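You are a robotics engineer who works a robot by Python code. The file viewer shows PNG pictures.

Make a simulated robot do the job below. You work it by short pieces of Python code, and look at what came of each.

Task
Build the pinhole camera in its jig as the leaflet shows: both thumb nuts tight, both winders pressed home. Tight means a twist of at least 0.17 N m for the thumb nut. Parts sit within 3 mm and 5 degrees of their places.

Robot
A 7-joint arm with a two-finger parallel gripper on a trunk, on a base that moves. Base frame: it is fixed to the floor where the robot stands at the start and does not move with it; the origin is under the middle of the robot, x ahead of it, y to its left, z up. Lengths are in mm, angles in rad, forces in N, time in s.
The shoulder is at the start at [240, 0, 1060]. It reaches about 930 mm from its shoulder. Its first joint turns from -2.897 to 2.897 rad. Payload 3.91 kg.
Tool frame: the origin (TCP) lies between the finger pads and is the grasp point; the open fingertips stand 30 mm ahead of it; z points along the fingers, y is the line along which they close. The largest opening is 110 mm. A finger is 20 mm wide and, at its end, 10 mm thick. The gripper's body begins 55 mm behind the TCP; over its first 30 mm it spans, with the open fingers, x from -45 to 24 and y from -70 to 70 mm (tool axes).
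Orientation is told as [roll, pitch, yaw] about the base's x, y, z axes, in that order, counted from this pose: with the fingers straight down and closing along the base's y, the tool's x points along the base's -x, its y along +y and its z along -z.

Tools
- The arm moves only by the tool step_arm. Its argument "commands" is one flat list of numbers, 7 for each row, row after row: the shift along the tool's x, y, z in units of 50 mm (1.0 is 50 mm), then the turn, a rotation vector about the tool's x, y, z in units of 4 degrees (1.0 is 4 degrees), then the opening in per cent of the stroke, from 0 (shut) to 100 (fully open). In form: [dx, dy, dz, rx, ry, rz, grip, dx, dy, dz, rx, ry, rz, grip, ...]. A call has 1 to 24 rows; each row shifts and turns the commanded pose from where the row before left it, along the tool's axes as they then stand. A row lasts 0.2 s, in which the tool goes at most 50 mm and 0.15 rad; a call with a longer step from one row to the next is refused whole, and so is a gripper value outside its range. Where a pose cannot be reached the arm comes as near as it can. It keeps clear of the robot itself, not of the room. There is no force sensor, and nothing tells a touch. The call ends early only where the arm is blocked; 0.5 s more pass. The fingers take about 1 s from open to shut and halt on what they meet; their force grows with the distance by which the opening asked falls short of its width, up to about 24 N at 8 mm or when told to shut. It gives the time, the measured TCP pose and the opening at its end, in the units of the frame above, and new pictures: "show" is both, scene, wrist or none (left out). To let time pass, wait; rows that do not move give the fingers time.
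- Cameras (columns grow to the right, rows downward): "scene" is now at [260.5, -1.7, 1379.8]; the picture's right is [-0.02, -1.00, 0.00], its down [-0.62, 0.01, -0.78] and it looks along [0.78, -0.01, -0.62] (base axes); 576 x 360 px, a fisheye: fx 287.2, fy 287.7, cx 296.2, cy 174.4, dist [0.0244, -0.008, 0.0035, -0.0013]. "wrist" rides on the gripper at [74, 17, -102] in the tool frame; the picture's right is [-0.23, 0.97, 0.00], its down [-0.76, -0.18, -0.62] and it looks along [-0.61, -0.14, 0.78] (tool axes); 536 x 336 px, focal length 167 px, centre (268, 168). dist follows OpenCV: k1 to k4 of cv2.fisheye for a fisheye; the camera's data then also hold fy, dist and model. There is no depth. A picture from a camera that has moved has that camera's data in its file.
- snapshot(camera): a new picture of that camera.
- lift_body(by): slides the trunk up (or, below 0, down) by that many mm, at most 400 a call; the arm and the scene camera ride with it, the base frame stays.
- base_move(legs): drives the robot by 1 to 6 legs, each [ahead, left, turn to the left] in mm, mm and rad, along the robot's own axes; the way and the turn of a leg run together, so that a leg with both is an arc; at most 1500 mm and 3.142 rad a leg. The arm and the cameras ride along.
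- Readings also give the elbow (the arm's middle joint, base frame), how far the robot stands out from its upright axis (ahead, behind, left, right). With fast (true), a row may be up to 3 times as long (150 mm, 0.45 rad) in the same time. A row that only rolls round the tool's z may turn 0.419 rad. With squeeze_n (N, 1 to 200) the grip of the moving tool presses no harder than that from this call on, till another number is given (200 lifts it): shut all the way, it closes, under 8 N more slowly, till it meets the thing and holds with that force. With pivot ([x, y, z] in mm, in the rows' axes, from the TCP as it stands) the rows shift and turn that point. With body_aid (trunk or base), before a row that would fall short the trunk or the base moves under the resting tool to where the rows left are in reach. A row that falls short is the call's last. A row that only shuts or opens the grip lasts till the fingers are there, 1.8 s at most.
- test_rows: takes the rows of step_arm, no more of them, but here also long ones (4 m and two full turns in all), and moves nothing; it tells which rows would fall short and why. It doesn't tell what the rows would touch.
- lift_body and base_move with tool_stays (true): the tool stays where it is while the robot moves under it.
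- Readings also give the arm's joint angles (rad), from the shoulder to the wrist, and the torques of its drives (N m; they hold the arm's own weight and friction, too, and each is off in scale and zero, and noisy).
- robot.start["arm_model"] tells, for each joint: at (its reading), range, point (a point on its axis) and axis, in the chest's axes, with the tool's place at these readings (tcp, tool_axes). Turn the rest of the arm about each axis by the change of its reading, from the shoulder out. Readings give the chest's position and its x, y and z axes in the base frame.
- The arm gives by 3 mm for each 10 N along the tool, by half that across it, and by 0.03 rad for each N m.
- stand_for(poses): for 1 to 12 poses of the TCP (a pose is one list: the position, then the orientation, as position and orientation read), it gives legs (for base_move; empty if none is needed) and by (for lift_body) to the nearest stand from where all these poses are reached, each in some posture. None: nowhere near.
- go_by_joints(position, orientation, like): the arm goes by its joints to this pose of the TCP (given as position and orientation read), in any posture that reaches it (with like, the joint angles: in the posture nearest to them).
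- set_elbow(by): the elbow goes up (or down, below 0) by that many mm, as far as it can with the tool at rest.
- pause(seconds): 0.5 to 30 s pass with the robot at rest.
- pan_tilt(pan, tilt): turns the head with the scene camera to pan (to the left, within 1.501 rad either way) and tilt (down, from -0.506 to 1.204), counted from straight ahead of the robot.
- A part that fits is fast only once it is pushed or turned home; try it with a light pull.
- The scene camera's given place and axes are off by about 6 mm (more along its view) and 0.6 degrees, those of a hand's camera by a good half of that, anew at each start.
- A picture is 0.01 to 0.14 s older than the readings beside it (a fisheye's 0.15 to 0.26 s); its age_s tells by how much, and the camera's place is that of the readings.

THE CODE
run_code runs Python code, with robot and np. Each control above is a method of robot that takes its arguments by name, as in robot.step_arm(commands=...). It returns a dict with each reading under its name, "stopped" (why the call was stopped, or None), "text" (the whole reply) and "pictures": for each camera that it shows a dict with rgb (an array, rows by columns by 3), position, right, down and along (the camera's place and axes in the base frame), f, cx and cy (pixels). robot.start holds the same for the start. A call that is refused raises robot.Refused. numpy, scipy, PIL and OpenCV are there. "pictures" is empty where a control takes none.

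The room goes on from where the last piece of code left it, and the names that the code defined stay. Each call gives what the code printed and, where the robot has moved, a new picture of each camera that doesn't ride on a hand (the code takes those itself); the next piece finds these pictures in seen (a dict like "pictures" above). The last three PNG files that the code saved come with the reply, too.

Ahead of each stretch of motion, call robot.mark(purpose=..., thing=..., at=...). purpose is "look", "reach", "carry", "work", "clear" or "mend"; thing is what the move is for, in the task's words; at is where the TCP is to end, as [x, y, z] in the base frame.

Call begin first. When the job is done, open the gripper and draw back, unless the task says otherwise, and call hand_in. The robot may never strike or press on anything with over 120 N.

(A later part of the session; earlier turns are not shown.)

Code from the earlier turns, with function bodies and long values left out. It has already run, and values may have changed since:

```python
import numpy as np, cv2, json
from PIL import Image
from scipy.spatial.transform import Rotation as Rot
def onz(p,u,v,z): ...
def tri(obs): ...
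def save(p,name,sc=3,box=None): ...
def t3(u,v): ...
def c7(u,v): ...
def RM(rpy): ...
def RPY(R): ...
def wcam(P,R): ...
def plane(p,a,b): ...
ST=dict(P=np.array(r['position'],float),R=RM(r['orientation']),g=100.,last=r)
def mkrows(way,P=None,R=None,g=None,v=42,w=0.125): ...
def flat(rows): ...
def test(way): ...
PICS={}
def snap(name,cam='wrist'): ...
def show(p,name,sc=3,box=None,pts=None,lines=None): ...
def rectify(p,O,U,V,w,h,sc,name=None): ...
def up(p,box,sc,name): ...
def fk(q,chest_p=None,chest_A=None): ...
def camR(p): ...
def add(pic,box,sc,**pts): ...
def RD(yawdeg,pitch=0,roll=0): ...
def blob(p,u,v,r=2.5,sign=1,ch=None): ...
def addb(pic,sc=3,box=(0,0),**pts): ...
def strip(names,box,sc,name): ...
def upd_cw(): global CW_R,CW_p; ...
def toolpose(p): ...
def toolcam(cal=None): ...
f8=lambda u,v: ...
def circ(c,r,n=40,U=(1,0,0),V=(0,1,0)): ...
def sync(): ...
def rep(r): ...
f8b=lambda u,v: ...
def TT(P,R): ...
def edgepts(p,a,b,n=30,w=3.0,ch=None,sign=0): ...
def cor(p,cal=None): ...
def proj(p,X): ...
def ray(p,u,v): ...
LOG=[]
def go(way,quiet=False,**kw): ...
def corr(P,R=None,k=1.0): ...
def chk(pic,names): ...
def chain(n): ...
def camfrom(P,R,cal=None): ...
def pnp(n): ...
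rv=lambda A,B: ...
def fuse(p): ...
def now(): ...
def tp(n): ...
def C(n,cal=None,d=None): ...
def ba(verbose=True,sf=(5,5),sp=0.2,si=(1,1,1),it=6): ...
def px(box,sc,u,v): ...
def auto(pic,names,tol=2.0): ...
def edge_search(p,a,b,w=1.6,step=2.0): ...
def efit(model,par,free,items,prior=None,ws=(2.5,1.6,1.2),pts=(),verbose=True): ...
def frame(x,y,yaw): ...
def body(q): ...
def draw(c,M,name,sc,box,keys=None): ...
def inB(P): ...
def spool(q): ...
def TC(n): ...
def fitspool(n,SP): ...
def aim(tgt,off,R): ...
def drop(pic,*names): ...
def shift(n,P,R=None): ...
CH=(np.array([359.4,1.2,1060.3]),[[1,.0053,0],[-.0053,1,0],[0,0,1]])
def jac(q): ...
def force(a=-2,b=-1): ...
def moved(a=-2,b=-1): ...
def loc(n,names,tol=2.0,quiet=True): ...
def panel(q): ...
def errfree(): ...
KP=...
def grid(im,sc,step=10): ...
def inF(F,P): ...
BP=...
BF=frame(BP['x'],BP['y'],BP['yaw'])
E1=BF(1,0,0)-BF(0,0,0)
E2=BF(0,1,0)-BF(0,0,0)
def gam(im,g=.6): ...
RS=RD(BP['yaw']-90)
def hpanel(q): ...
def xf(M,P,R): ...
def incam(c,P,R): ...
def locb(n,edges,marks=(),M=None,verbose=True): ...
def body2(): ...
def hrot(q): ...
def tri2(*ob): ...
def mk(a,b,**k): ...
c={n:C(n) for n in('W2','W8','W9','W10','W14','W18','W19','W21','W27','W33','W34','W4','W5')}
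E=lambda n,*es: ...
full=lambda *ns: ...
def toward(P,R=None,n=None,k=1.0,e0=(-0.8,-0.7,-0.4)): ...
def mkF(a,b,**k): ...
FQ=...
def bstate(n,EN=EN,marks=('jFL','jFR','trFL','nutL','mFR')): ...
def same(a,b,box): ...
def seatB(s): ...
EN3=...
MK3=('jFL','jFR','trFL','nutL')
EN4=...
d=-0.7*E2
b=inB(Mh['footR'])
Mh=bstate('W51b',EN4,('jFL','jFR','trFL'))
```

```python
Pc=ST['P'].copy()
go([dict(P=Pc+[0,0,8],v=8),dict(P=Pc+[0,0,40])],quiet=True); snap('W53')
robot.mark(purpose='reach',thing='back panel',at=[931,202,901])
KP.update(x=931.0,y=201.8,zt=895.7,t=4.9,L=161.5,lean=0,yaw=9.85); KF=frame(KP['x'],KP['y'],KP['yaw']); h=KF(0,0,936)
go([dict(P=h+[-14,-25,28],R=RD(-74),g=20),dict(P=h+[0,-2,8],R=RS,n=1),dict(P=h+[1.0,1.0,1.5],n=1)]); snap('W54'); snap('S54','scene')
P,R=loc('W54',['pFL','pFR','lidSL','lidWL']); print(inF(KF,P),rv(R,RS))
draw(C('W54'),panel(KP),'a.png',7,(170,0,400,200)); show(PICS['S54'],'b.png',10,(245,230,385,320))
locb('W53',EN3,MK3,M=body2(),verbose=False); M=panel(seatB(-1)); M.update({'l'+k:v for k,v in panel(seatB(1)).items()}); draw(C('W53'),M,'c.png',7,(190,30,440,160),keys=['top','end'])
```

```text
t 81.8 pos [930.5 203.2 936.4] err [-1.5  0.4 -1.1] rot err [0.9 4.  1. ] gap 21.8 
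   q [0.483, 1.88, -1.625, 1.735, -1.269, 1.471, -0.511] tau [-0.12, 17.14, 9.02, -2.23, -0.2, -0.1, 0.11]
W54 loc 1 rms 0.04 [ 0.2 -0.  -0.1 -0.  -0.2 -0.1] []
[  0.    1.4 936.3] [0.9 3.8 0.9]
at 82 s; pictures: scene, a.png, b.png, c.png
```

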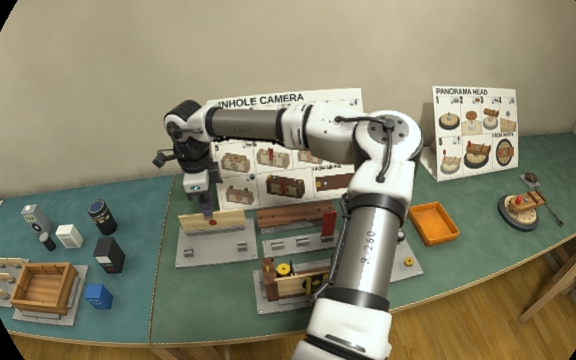

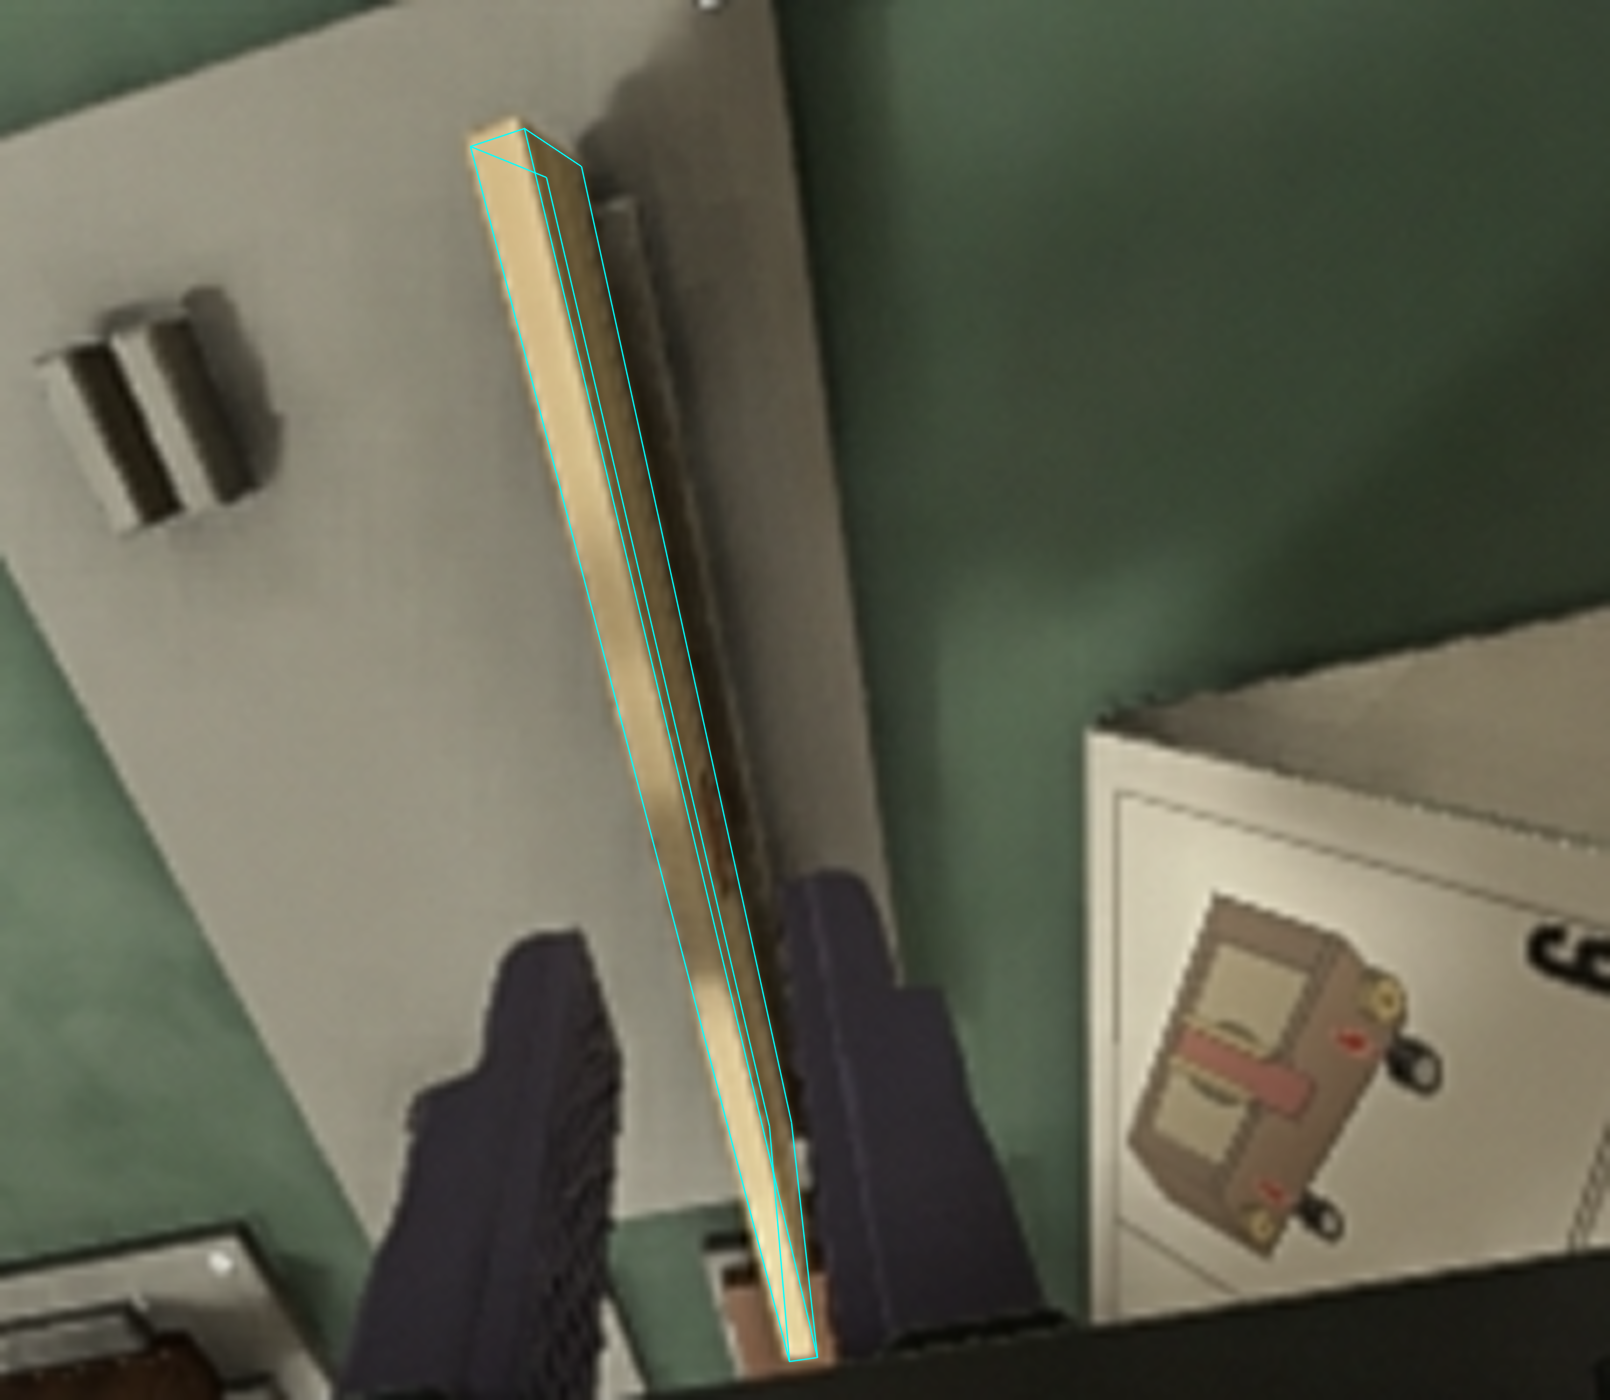

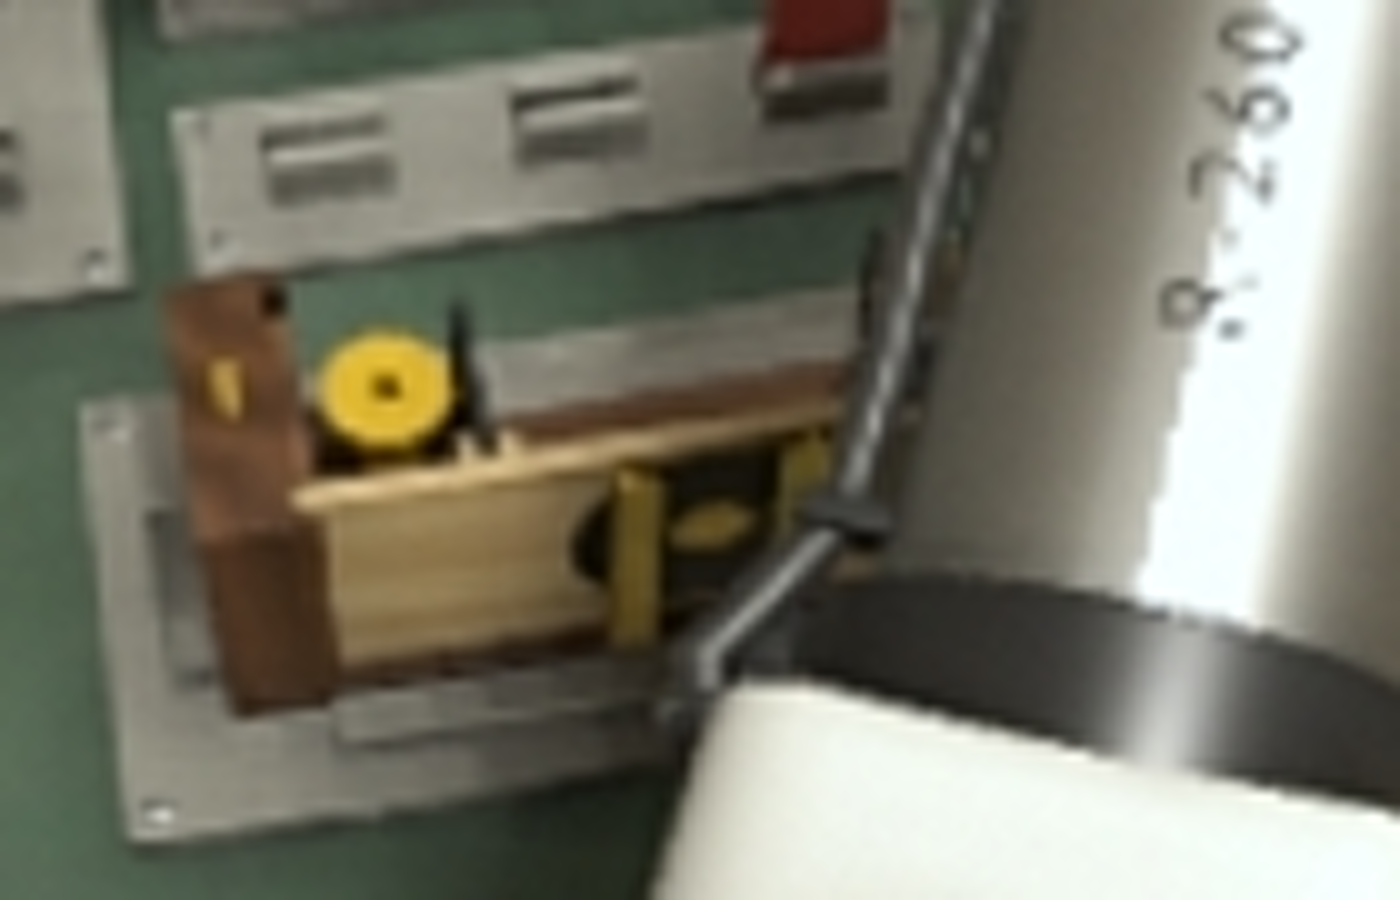

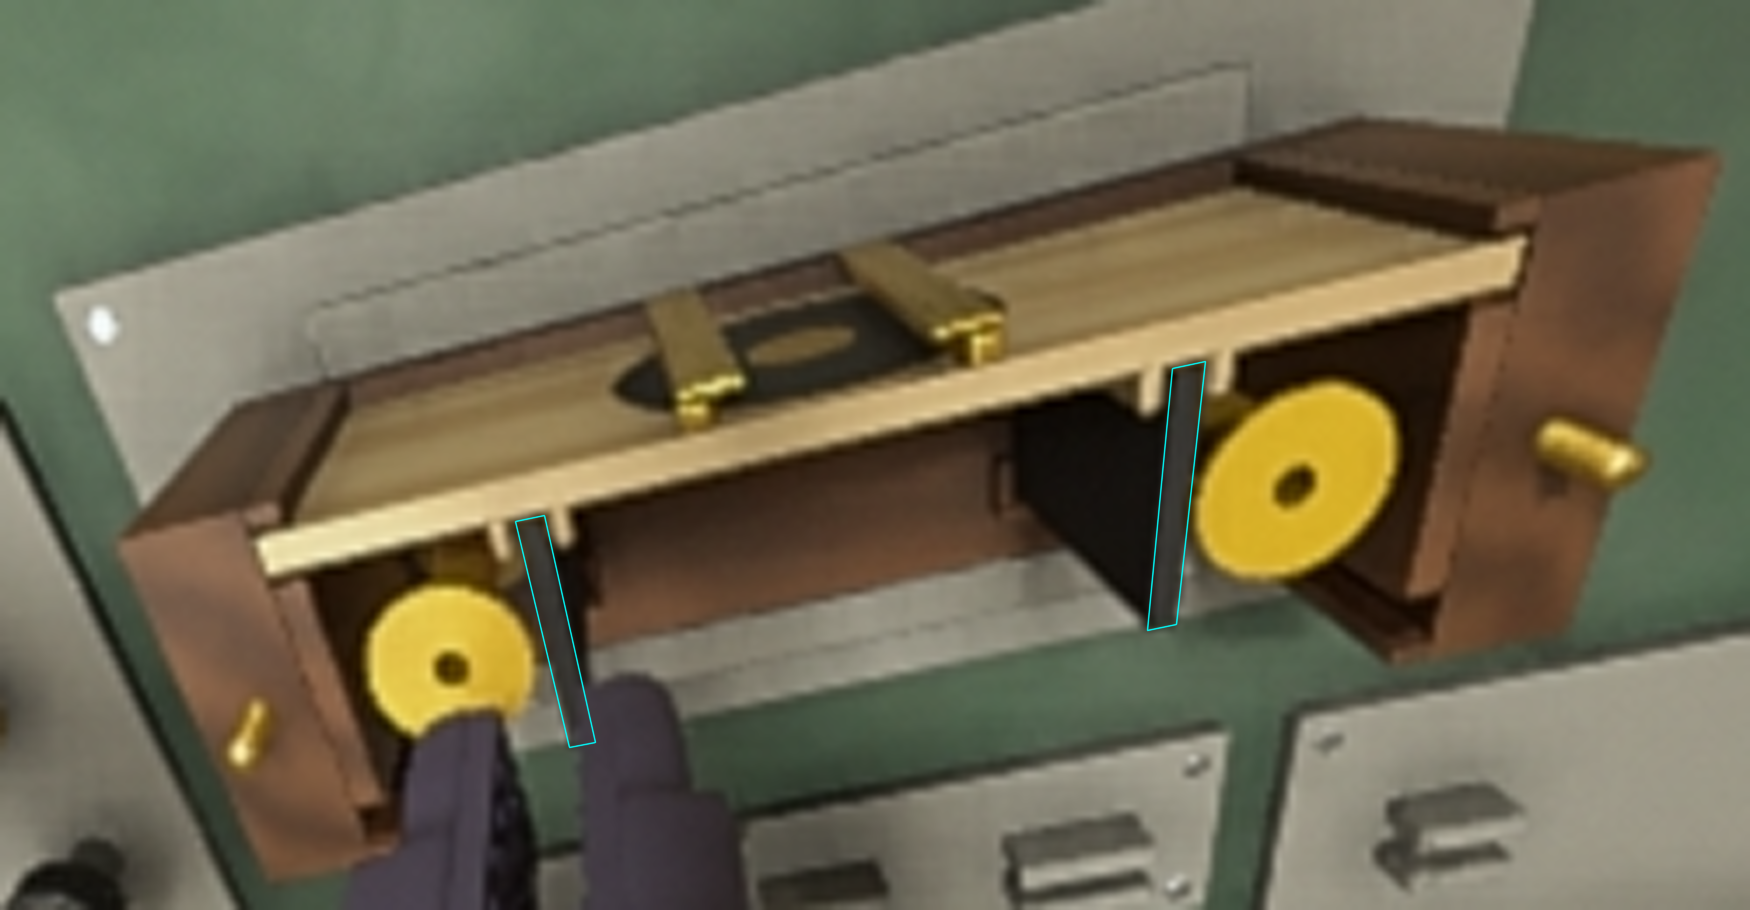

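```python
KE=[('topF',.02,.9),('topB',.02,.4),('topB',.75,.9),('endL',.15,.85),('vLB',.3,.9)]
KP=efit(panel,KP,['x','y','yaw','zt'],[(C('W54'),*e) for e in KE+[('endR',.2,.8)]],ws=(2.2,1.2),prior=dict(zt=.4)); KF=frame(KP['x'],KP['y'],KP['yaw'])
tg=KF(0,0,901)
go([dict(toward(tg+[0,0,20],RS,'W54',0.6),n=1),dict(toward(tg,RS,'W54',0.6),v=8)]); snap('W55')
def relp(n):
    q=efit(panel,KP,['x','y','yaw'],[(C(n),*k) for k in(('topF',.02,.4),('topB',.02,.3),('endL',.15,.85),('vLB',.3,.9))],ws=(2.2,1.1),prior=dict(x=1,y=1,yaw=.2)); P,R=tp(n); e=inF(frame(q['x'],q['y'],q['yaw']),P); print(e,rv(R,RS)); return e
e=relp('W55'); way=[dict(g=0,n=1)]
if abs(e[0])>0.6: way=[dict(P=ST['P']-0.8*e[0]*E1-0.8*e[1]*E2,n=1)]+way
go(way); snap('W56'); e=relp('W56'); P,R=tp('W56')
HP=dict(x=-e[1],y=-0.1,z=P[2]-KP['zt'],rx=0,ry=float((R.T@rv(RS,R))[1]),rz=0,t=4.9,L=161.5,H=67.5); print(HP)
```

```text
{'x': (930.7, 0.09), 'y': (202.38, 0.11), 'yaw': (9.87, 0.08), 'zt': (895.92, 0.3)}
[] []
t 83.1 pos [931.7 203.3 902.2] err [-0.   0.8  0.3] rot err [1.8 2.6 2.6] gap 21.8 
   q [0.476, 1.838, -1.674, 1.751, -1.323, 1.424, -0.497] tau [-0.33, 16.91, 8.4, -1.98, -0.15, -0.11, 0.04]
{'x': (930.74, 0.15), 'y': (202.69, 0.06), 'yaw': (9.85, 0.14)}
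[] []
[  1.1   0.4 902.2] [1.6 1.  1.4]
t 84.0 pos [930.8 201.4 900.8] err [-0.2 -0.6 -1.1] rot err [1.7 2.  2.5] gap 4.2 
   q [0.482, 1.838, -1.676, 1.758, -1.325, 1.421, -0.496] tau [-0.49, 16.57, 8.62, -2.09, -0.1, -0.02, 0.02]
{'x': (930.5, 0.15), 'y': (201.9, 0.07), 'yaw': (9.86, 0.14)}
[] []
[  0.2  -0.5 900.8] [1.5 0.4 1.3]
{'x': np.float64(0.5230408994874403), 'y': -0.1, 'z': np.float64(4.923282402038922), 'rx': 0, 'ry': -1.5161589191191291, 'rz': 0, 't': 4.9, 'L': 161.5, 'H': 67.5}
at 84 s; pictures: scene
```

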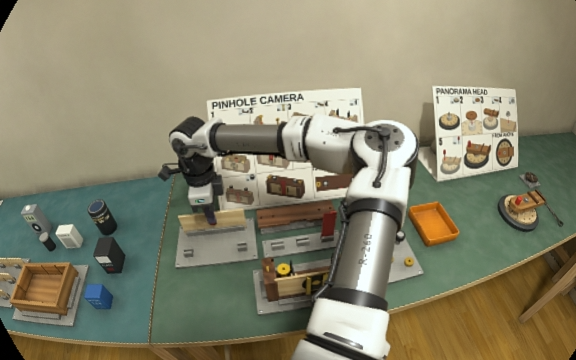

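```python
robot.mark(purpose='carry',thing='back panel',at=[806,-32,911])
Pc=ST['P'].copy(); h=BF(22.2,0,987)
go([dict(P=Pc+[0,0,18],v=18),dict(P=Pc+[-4,0,60]),dict(P=[910,175,1003],R=RS),dict(P=h+[8,14,16]),dict(P=h+[1,1.5,6],n=1),dict(P=h+[0.6,0.6,2.5],n=1),dict(P=h+[0.6,0.6,0.8],n=1)]); snap('W57')
HE=[('topF',.02,.33),('topB',.02,.33),('endL',.15,.85),('vLB',.1,.9),('botB',.02,.5)]
HP=efit(hpanel,HP,['x','y','z','rx','ry','rz'],[(TC('W57'),*e) for e in HE],prior=dict(x=.5,y=1,z=.5,rx=8,ry=3,rz=8),ws=(1.8,1.2))
show(PICS['W57'],'a.png',7,(170,0,400,200))
```

```text
t 87.3 pos [808.2 -32.1 984.7] err [ 1.4 -0.6 -3.1] rot err [1.2 0.7 1.8] gap 4.2 
   q [1.283, 1.819, -1.295, 2.253, -1.204, 1.621, -0.726] tau [-0.72, 12.65, 7.11, -3.08, -0.14, -0.08, 0.09]
{'x': (0.59, 0.09), 'y': (-0.43, 0.19), 'z': (4.94, 0.48), 'rx': (0.96, 2.23), 'ry': (-1.16, 2.57), 'rz': (4.1, 2.85)}
[] []
at 87 s; pictures: scene, a.png
```

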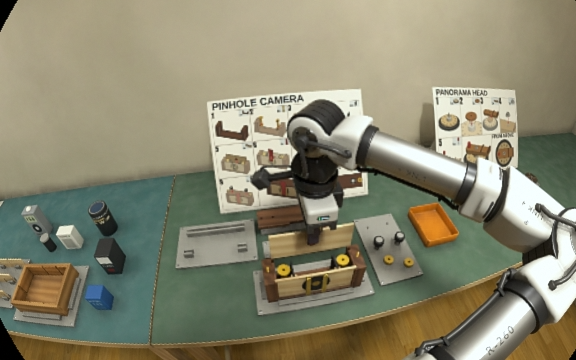

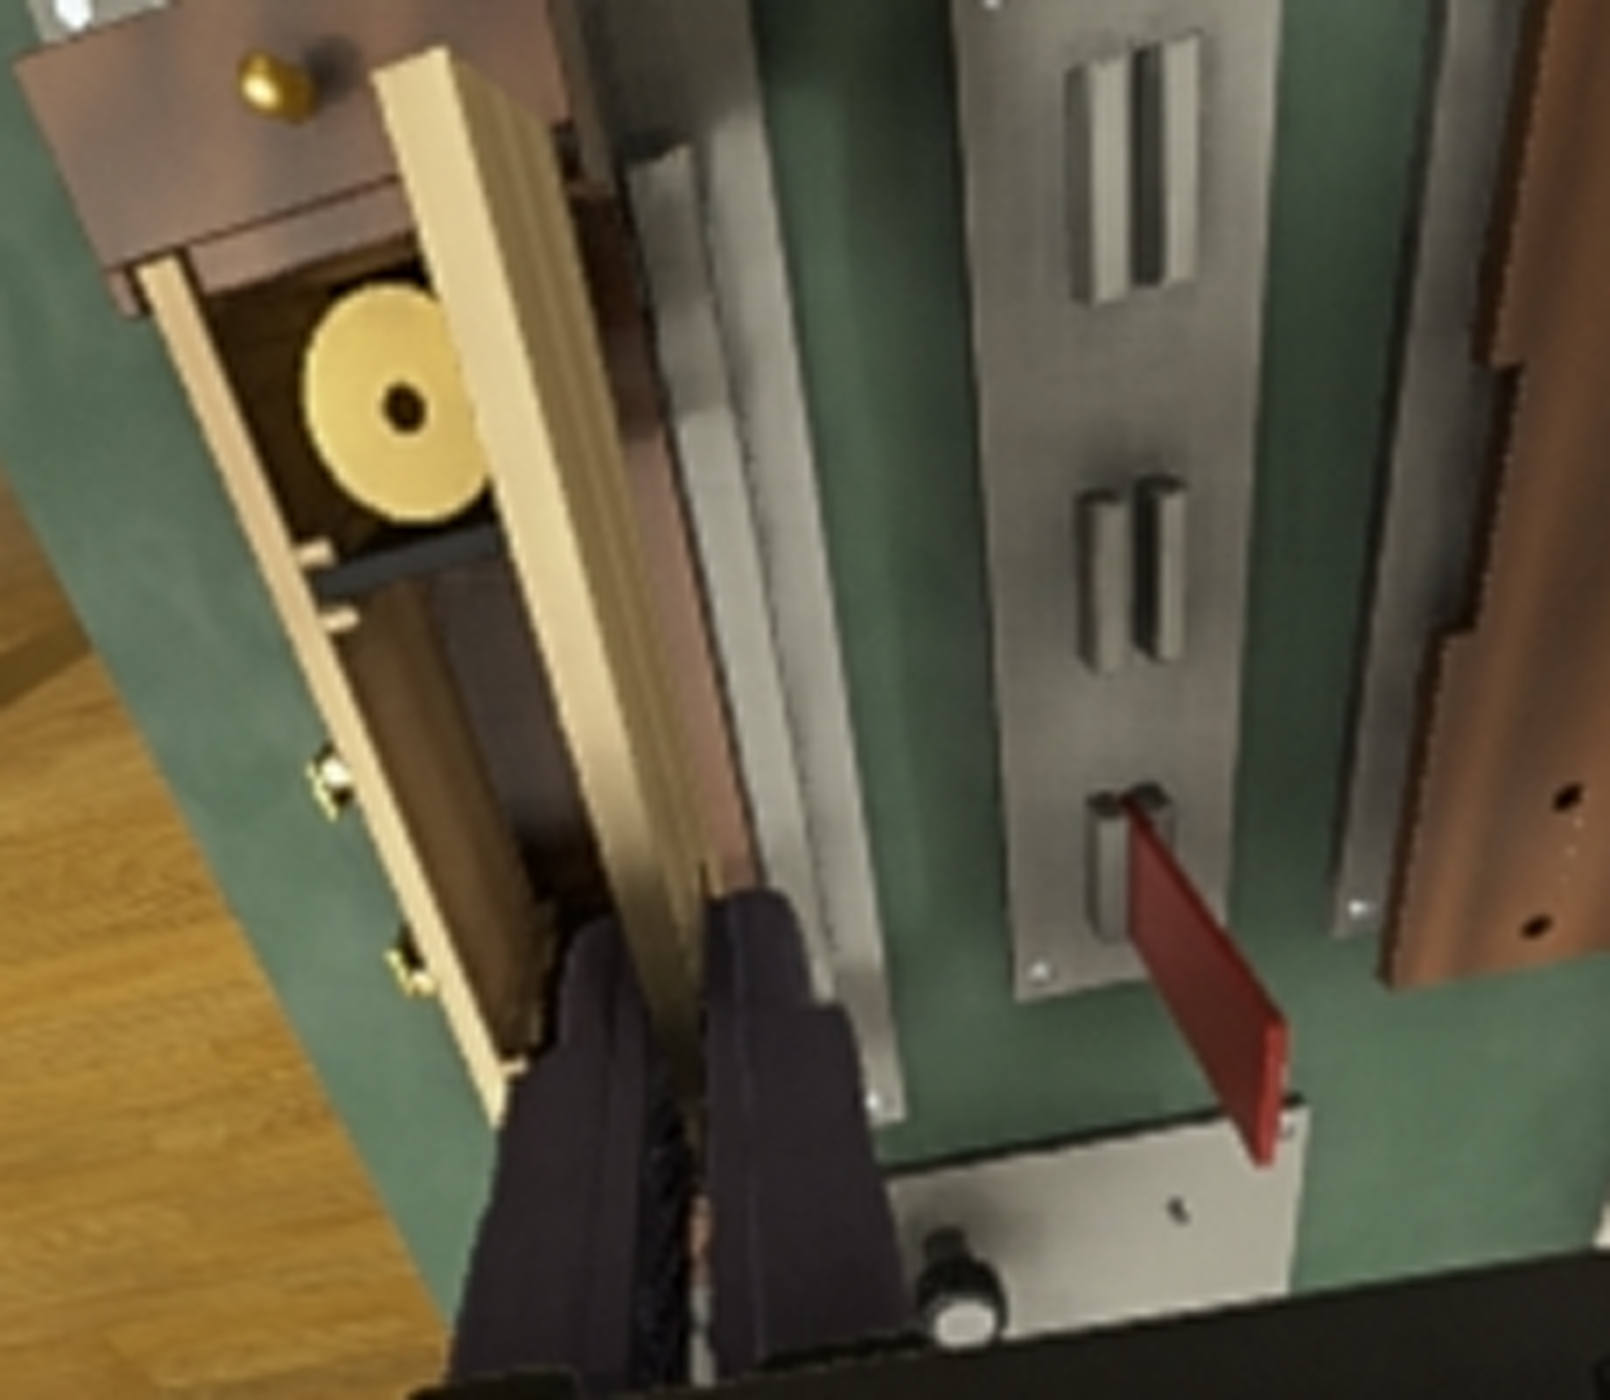

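```python
def body3():
    M=body2(); M.update({'f'+k:v for k,v in panel(FQ).items()}); return M
EK=[('LFside',.1,.9),('Louter',.03,.2),('LBside',.1,.7),('ftopF',.06,.35),('ftopB',.03,.2),('ftopB',.33,.7)]+[('Lsp%d'%i,0,1) for i in (7,9,11,13,15,17)]; MKK=['mFR','lidSR','lidWR']
HP.update(y=-0.25,rz=2); RT=RS@hrot(HP).T; FOOT=hpanel(HP)['foot']
def pstate(n,E=EK,mk=MKK,v=True):
    P,R=locb(n,E,mk,M=body3(),verbose=v); Mh=xf(hpanel(HP),P,R); print({k:inB(Mh[k]) for k in('footL','footR','top')},rv(R,RT)); return Mh
Mh=pstate('W57')
w_=toward(aim(BF(22.25,0,909),FOOT,RT),RT,'W57',0.7); w_['n']=2; w_['P'][2]=ST['P'][2]-(inB(Mh['foot'])[2]-908.5)
go([w_]); snap('W58'); Mh=pstate('W58')
Image.fromarray(grid(gam(rectify(C('W58'),BF(-40,100,BP['zt']),E1,-E2,80,35,20),.6),20,5)).save('c.png')
```

```text
{'x': (0.64, 0.16), 'y': (-0.04, 0.13), 'z': (0.44, 0.29), 'a': (-0.05, 1.15), 'b': (-0.18, 1.1), 'c': (-0.33, 0.91)}
[('LFside', 16, 0.6), ('ftopF', 28, 0.47)] []
{'footL': array([ 24.5,  80.9, 912.7]), 'footR': array([ 24.4, -80.6, 912.7]), 'top': array([ 24.5,   0.1, 980.2])} [-0.2  1.3 -0.5]
t 87.9 pos [806.8 -33.2 980.5] err [ 1.3 -1.2 -3.1] rot err [0.6 2.2 0.8] gap 4.2 
   q [1.29, 1.813, -1.302, 2.262, -1.213, 1.616, -0.726] tau [-0.37, 11.88, 7.29, -2.62, -0.18, -0.11, 0.06]
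{'x': (0.68, 0.16), 'y': (-0.46, 0.13), 'z': (0.67, 0.27), 'a': (-0.15, 1.17), 'b': (-0.07, 1.08), 'c': (-0.54, 0.92)}
[('LFside', 16, 0.58), ('ftopF', 29, 0.52)] []
{'footL': array([ 22.9,  79.7, 908.7]), 'footR': array([ 22.7, -81.8, 908.6]), 'top': array([ 22.9,  -1.1, 976.2])} [ 0.2  2.1 -1.3]
at 88 s; pictures: scene, c.png
```

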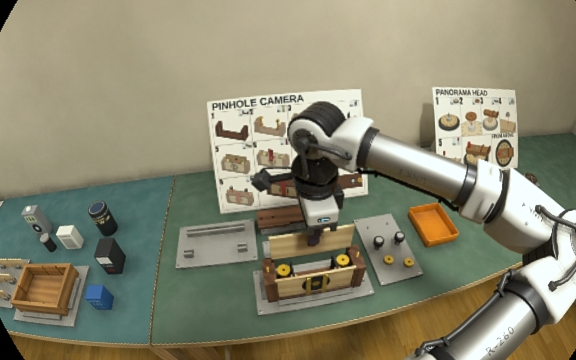

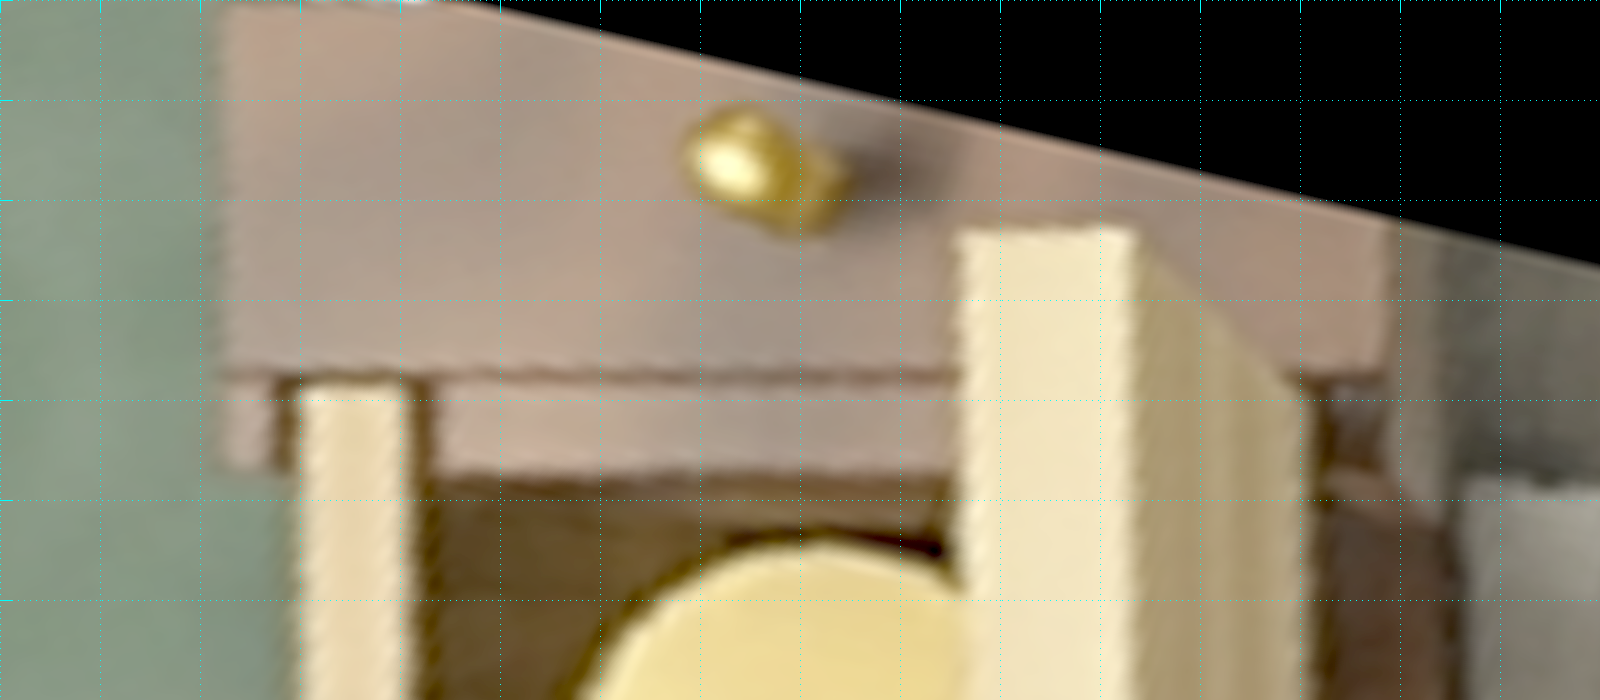

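```python
go([dict(P=ST['P']-0.55*E1+1.0*E2-[0,0,.5],n=1)],quiet=True); moved(); snap('W59'); Mh=pstate('W59',v=False)
e=inB(Mh['foot'])-[22.25,0,0]; print(e)
if abs(e[0])<1 and abs(e[1])<0.8:
    d=-e[0]*E1*.7-e[1]*E2*.7
    go([dict(P=ST['P']+d-[0,0,.5],n=1),dict(P=ST['P']+d-[0,0,9],v=2.2)]); moved(); snap('W60'); Mh=pstate('W60',v=False)
    q=efit(hpanel,HP,['x','y','z','ry'],[(TC('W60'),*e) for e in HE[:4]],prior=dict(x=.5,y=1,z=.5,ry=10),ws=(1.8,1.2))
```

```text
asked [-0.6  1.  -0.5] went [ 0.2  0.7 -0. ] [0.1 0.8 0.1] force [0.6 0.9 0.4] [-0.26, 0.14, -0.01]
{'footL': array([ 23.1,  80.5, 908.5]), 'footR': array([ 22.8, -81. , 908.5]), 'top': array([ 23. ,  -0.2, 976. ])} [-0.2  1.4 -1.3]
[  0.7  -0.2 908.5]
t 89.8 pos [805.3 -32.1 971.9] err [ 1.1 -1.  -2.2] rot err [ 0.4 -1.3  0.7] gap 4.2 
   q [1.29, 1.805, -1.319, 2.278, -1.232, 1.602, -0.716] tau [-1.08, 11.76, 7.14, -2.48, 0.11, 0.03, -0.01]
   asked [-0.5  0.2 -9. ] went [-1.5  1.2 -8.3] [-1.3  0.5 -8.7] force [-0.1  0.1 -0.1] [0.08, 0.23, 0.08]
{'footL': array([ 21.8,  81.2, 899.8]), 'footR': array([ 21.6, -80.3, 899.9]), 'top': array([ 21.6,   0.5, 967.3])} [-0.1 -1.6 -1.1]
{'x': (0.55, 0.09), 'y': (-0.24, 0.09), 'z': (4.94, 0.48), 'ry': (3.28, 3.46)}
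[] []
at 90 s; pictures: scene
```

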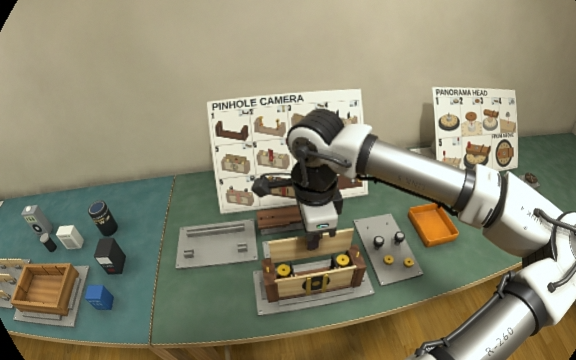

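```python
d=0.4*E1-0.4*E2; Pc=ST['P'].copy()
go([dict(P=Pc+d-[0,0,8],v=4),dict(P=Pc+d-[0,0,48],v=10),dict(P=Pc+d-[0,0,57],v=4.5)]); moved(); snap('W61'); P,R=tp('W61'); top=inB(xf(hpanel(HP),P,R)['top']); print(top)
if abs(force()[0][2])<4:
    go([dict(P=ST['P']-[0,0,top[2]-906+2.8],v=2.2)]); moved(); snap('W62'); P,R=tp('W62'); print(inB(xf(hpanel(HP),P,R)['top']))
    show(PICS['W62'],'a.png',6,(150,0,400,200))
```

```text
t 92.0 pos [805.6 -32.1 913.3] err [ 0.9 -0.7 -3.8] rot err [-1.   1.6  0.7] gap 4.2 
   q [1.281, 1.744, -1.468, 2.32, -1.374, 1.529, -0.695] tau [-1.73, 12.54, 7.64, -1.17, 0.17, -0.33, 0.1]
   asked [  0.4  -0.4 -57. ] went [  0.2  -0.6 -59. ] [  0.3  -0.  -58.5] force [-2.2  3.3  0.8] [-0.29, -0.64, -0.1]
[ 21.3   0.8 908.4]
t 92.8 pos [805.3 -32.3 908.9] err [ 0.6 -0.9 -3. ] rot err [ 0.5 -0.4 -0.9] gap 4.2 
   q [1.283, 1.738, -1.478, 2.323, -1.386, 1.522, -0.693] tau [-0.23, 11.49, 6.75, -0.65, 0.46, 0.1, -0.05]
   asked [ 0.   0.  -5.2] went [ 0.  -0.3 -4.2] [-0.3 -0.2 -4.4] force [-3.7 -3.2 -1.9] [0.57, -0.16, 0.14]
[ 21.    0.6 904. ]
at 93 s; pictures: scene, a.png
```

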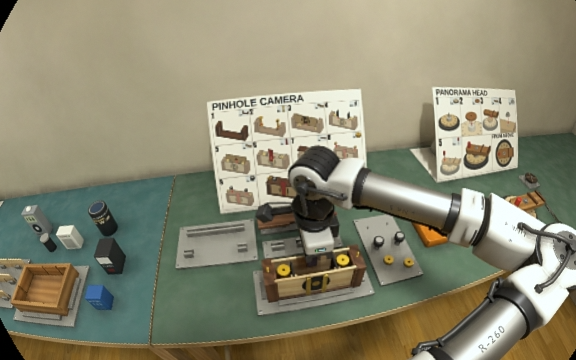

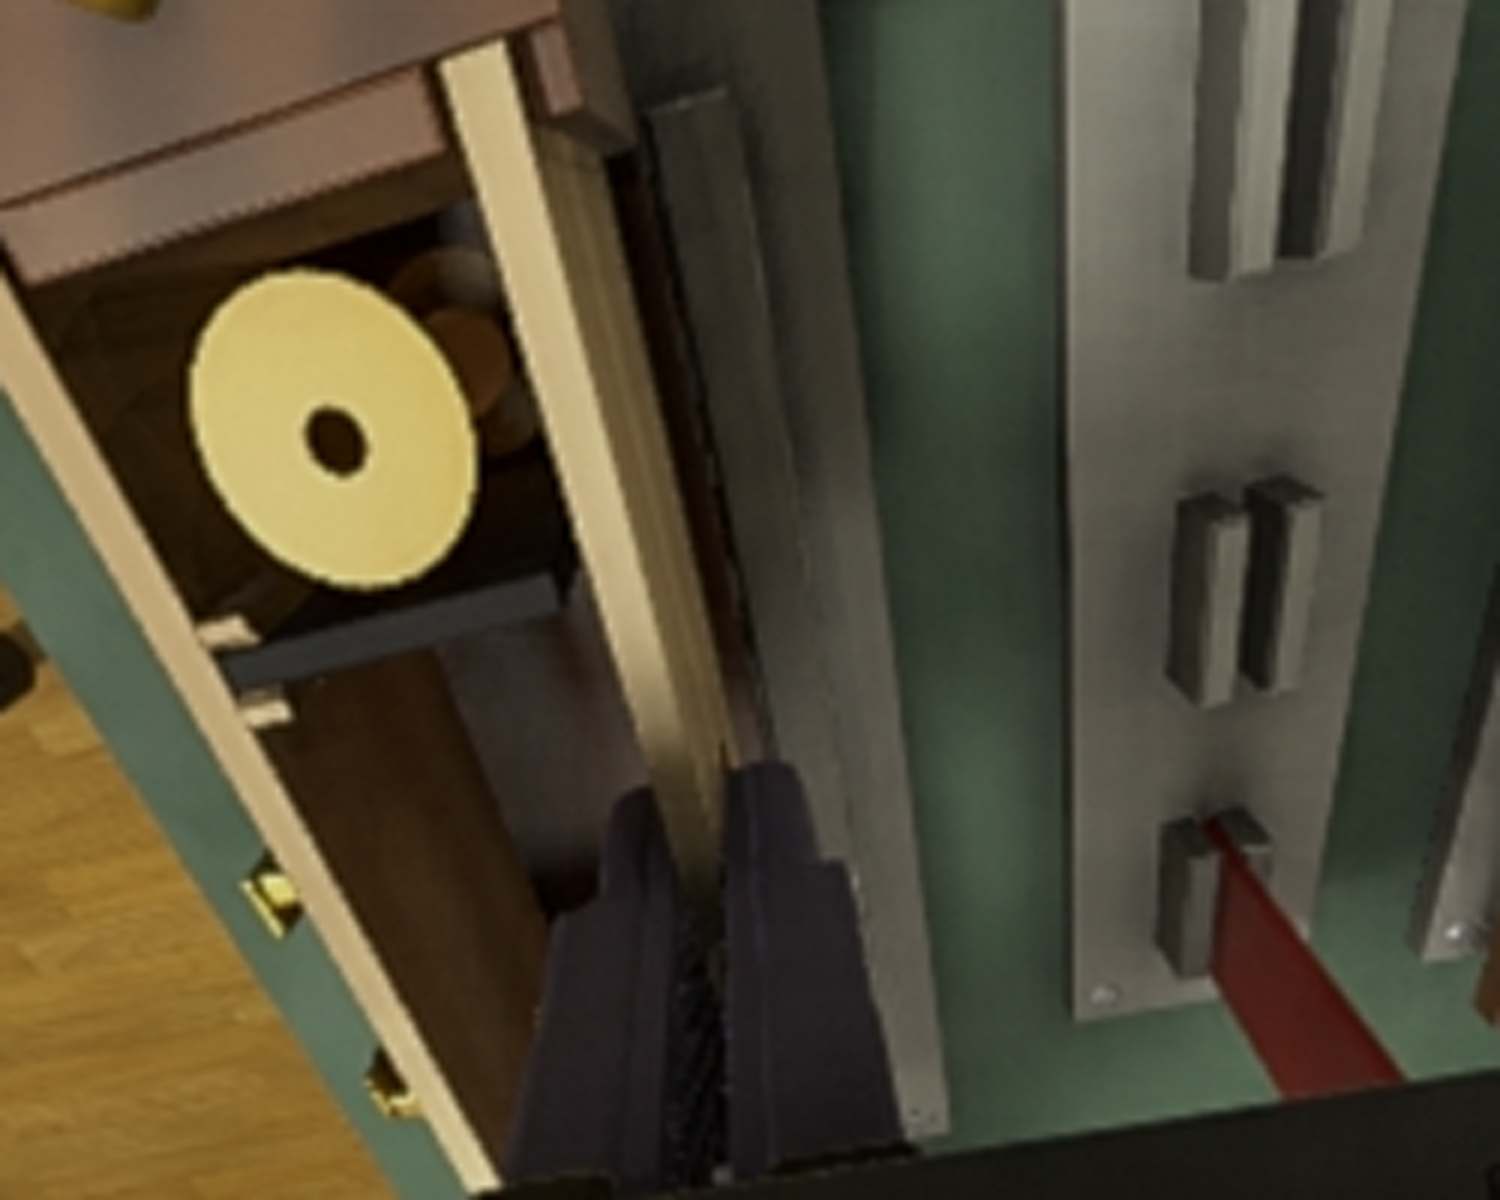

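```python
go([dict(P=ST['P']+0.4*E1-[0,0,2.5],n=2)]); moved(); snap('W63'); P,R=tp('W63'); print(inB(xf(hpanel(HP),P,R)['top']), ST['last']['chest position'])
P,R=locb('W63',[('Linner',.1,.7),('LBside',.02,.3),('ftopB',.1,.2),('ftopB',.33,.7),('ftopF',.15,.35)]+[('Lsp%d'%i,0,1) for i in range(0,24,2)],['mFR'],M=body3());print(inB(xf(hpanel(HP),P,R)['top']))
```

```text
t 93.3 pos [805.6 -32.3 908.6] err [ 0.5 -0.9 -0.8] rot err [ 0.6  1.1 -1. ] gap 4.2 
   q [1.281, 1.738, -1.48, 2.321, -1.386, 1.522, -0.693] tau [-1.04, 10.59, 4.45, -0.96, -0.08, -0.06, -0.01]
   asked [ 0.4  0.  -2.5] went [ 0.4  0.1 -0.5] [ 0.3  0.  -0.3] force [ 3.8  0.8 -8.5] [-0.39, 0.18, -0.03]
[ 21.3   0.6 903.6] [359.2, -0.1, 1063.1]
{'x': (0.08, 0.11), 'y': (-0.13, 0.06), 'z': (0.26, 0.21), 'a': (0.42, 1.26), 'b': (-1.66, 2.42), 'c': (1.1, 1.36)}
[('ftopB', 17, 0.51), ('ftopF', 28, 0.54), ('Lsp8', 3, -0.4), ('Lsp10', 3, -0.3), ('Lsp14', 3, -0.35), ('Lsp18', 2, -0.31)] [('mFR', [0.4, 0.7])]
[ 21.4   0.5 903.9]
at 93 s; pictures: scene
```

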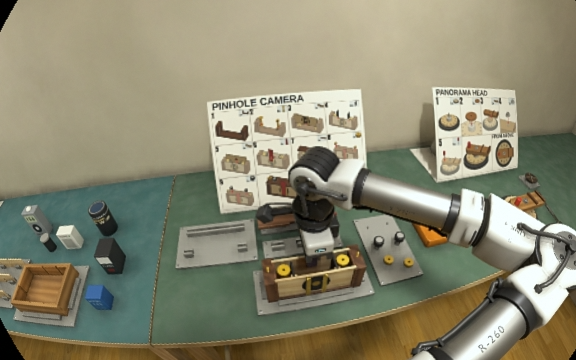

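```python
print(ST['last']['text'])
for n in('S22','S27','S34','S37','S54'): print(n,PICS[n]['position'],PICS[n]['along']*1000)
_snap=snap
def snap(name,cam='wrist'):
    p=_snap(name,cam); p['ch']=(np.array(ST['last']['chest position']),ST['last']['chest axes']); return p
def fuse(p):
    Ps=[toolpose(p)[0],p['tcp']];Rs=[toolpose(p)[1],RM(p['ori'])];w=[1,1]
    if 'q' in p: Pf,Rf=fk(p['q'],*p.get('ch',CH));Ps.append(Pf);Rs.append(Rf);w.append(2)
    return np.average(Ps,0,w),Rot.from_matrix(Rs).mean(w).as_matrix()
def now():
    p=dict(robot.snapshot(camera='wrist')['pictures']['wrist']);r=ST['last'];p.update(tcp=np.array(r['position']),ori=r['orientation'],q=r['joint angles'],ch=(np.array(r['chest position']),r['chest axes']));return fuse(p)
print(now()[0],[np.round(np.array(L['rP'])-fk(L['q'],*CH)[0],1).tolist() for L in LOG[-32:]])
# shutter, refitted
SH=mk(109.8,-60.3,t=3,L=31,zt=922.3,H=94.5)
c['W57']=C('W57');c['W44']=C('W44')
SH=efit(panel,SH,['x','y','yaw','t','L','zt','lean'],E('W27',('vLB',.4,.9),('vRF',.3,.9),*full('topB','topF','endR'))+E('W21',('vLB',.4,.9),('vRF',.3,.9),*full('topB','topF','endR','endL'))+E('W18',('vLB',.4,.9),('vRF',.3,.9),*full('topB','topF','endR','endL'))+E('W57',('vLB',.4,.9),('vRF',.3,.9),*full('topB','topF','endR'))+E('W2',*full('topB'),('vLF',.4,.9),('vRF',.4,.9))+E('W5',('topF',.6,.95),('endR',.1,.9))+E('W44',('vLF',.4,.85)),prior=dict(lean=20,t=.3,yaw=1),ws=(1.3,1.1)); print(inB([SH['x'],SH['y'],SH['zt']]))
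draw(c['W21'],panel(SH),'c.png',10,(330,50,410,135))
```

```text
clock: 93.3
position: [805.9, -32.5, 909.5]
orientation: [0.0, 0.002, -1.398]
finger_gap: 4.2
joint angles: [1.281, 1.738, -1.48, 2.321, -1.386, 1.522, -0.693]
joint torques: [-1.04, 10.59, 4.45, -0.96, -0.08, -0.06, -0.01]
elbow: [596.5, -325.9, 1126.0]
joints allow a turn about the tool's z of: [3.142, -2.269]
trunk travel left (down, up): [-575.0, 107.0]
robot x, y, heading: [223.2, 2.0, 0.008]
stands out: [645.0, 340.0, 340.0, 399.0]
chest position: [359.2, -0.1, 1063.1]
chest axes: [[1.0, 0.0053, 0.0005], [-0.0053, 1.0, 0.0], [-0.0005, 0.0, 1.0]]
head pan, tilt: [-0.019, 0.672]
S22 [ 480.9    0.1 1378.5] [ 782.1  -10.5 -623.1]
S27 [ 480.8    0.2 1378.6] [ 782.2  -10.5 -623. ]
S34 [ 480.8    0.2 1378.6] [ 782.2  -10.5 -623. ]
S37 [ 480.7    0.1 1381.5] [ 782.2  -10.5 -622.9]
S54 [ 481.1    0.3 1378.3] [ 782.   -10.6 -623.2]
[805.5 -32.9 910.1] [[-0.7, 0.5, -1.7], [0.1, 1.2, -1.2], [0.6, 0.4, -1.1], [0.5, -0.5, -1.1], [1.2, -0.4, 2.1], [1.4, 0.0, 1.8], [1.5, 0.9, 0.8], [1.5, 1.1, 2.7], [1.0, 0.1, 2.8], [0.6, 0.2, 2.8], [1.5, -0.4, 1.7], [0.8, -1.0, -1.4], [0.4, -0.1, -0.6], [0.0, 0.1, -0.8], [0.3, -0.1, 1.4], [-0.4, -1.2, -0.4], [-0.2, -1.0, -1.0], [1.4, 0.6, -0.5], [0.0, 0.2, -0.3], [1.1, -0.3, -0.7], [1.1, -0.5, -0.5], [0.6, -0.8, -0.6], [0.6, 0.5, -1.5], [1.9, -0.3, -1.7], [1.9, 0.4, -1.8], [0.6, -1.1, 1.9], [1.4, 0.4, 1.9], [0.7, 0.1, 1.7], [1.4, -1.5, 1.6], [1.0, 0.4, 2.9], [0.6, -0.0, 1.6], [0.3, -0.2, 2.0]]
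{'x': (901.76, 0.1), 'y': (-77.0, 0.1), 'yaw': (11.32, 0.31), 't': (3.01, 0.11), 'L': (30.1, 0.19), 'zt': (923.23, 0.16), 'lean': (-10.88, 3.07)}
[('vLB', 12, 0.63), ('topB', 8, -0.42), ('endR', 2, 0.37), ('endL', 2, -0.54), ('vLB', 9, 0.64), ('endL', 1, -0.81), ('topB', 6, -0.36), ('vLF', 5, -0.9), ('endR', 2, 0.66)] []
[108.7 -60.5 923.2]
at 93 s; pictures: c.png
```

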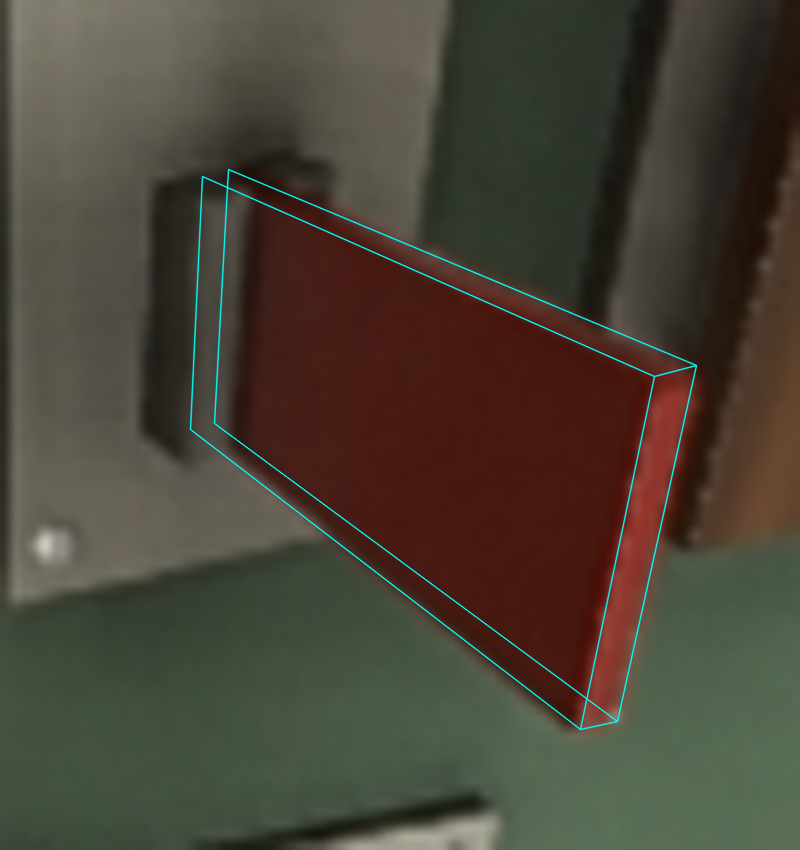

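```python
def chest():
    z=robot.snapshot(camera='scene')['pictures']['scene']['position'][2]; return (np.array([359.6,1.1,z-318.9]),CH[1])
def snap(name,cam='wrist'):
    p=_snap(name,cam); p['ch']=chest(); return p
def now():
    p=dict(robot.snapshot(camera='wrist')['pictures']['wrist']);r=ST['last'];p.update(tcp=np.array(r['position']),ori=r['orientation'],q=r['joint angles'],ch=chest());return fuse(p)
def moved(a=-2,b=-1):
    A,B=LOG[a],LOG[b];c_=B['cP']-A['cP'];f=lambda d:np.array([d@E1,d@E2,d[2]])
    print('   asked',f(c_),'went',f(B['P']-A['P']),'force',*force(a,b))
def C(n,cal=None,d=None):
    p=PICS[n]
    if p['cam']=='scene': return cor(p,cal)
    tp(n); d=p['d'] if d is None else d
    c=camfrom(p['P0']+d[:3],Rot.from_rotvec(d[3:]/1000).as_matrix()@p['R0'],cal); c['rgb']=p['rgb']; return c
print(chest()[0],now()[0])
robot.mark(purpose='clear',thing='back panel',at=[805,-32,965])
go([dict(P=ST['P']+[0,0,2.5],g=18,n=1),dict(g=18,n=1)],quiet=True)
go([dict(P=ST['P']+[0,0,20],v=20),dict(P=ST['P']+[0,0,50])],quiet=True); snap('W64')
robot.mark(purpose='reach',thing='shutter',at=[902,-77,935])
h=BF(109,-60.5,963)
go([dict(P=BF(85,-48,975)),dict(P=h+[-1,1,5],n=1),dict(P=h+[0.7,0.8,1.5],n=1)]); snap('W65'); snap('S65','scene')
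P,R=loc('W65',['mFR','mBR','lidSR','lidWR','trBL','jBR']); print(inB(P),rv(R,RS))
draw(C('W65'),panel(SH),'a.png',8,(200,40,380,200)); show(PICS['W64'],'b.png',6,(150,0,400,200))
```

```text
[ 359.6    1.1 1063.3] [805.7 -32.3 910.1]
t 96.1 pos [902.8 -77.2 962.2] err [ 0.  -1.1 -2.3] rot err [1.8 1.9 0.1] gap 20.4 
   q [1.182, 1.775, -1.431, 1.95, -1.326, 1.621, -0.949] tau [-0.11, 15.26, 8.54, -1.74, -0.21, -0.12, 0.09]
W65 loc 6 rms 0.25 [ 0.4  0.  -0.2  0.1 -0.1  0. ] [('mFR', [0.7, -0.1])]
[110.1 -60.9 962. ] [2.9 1.  0.6]
at 96 s; pictures: scene, a.png, b.png
```

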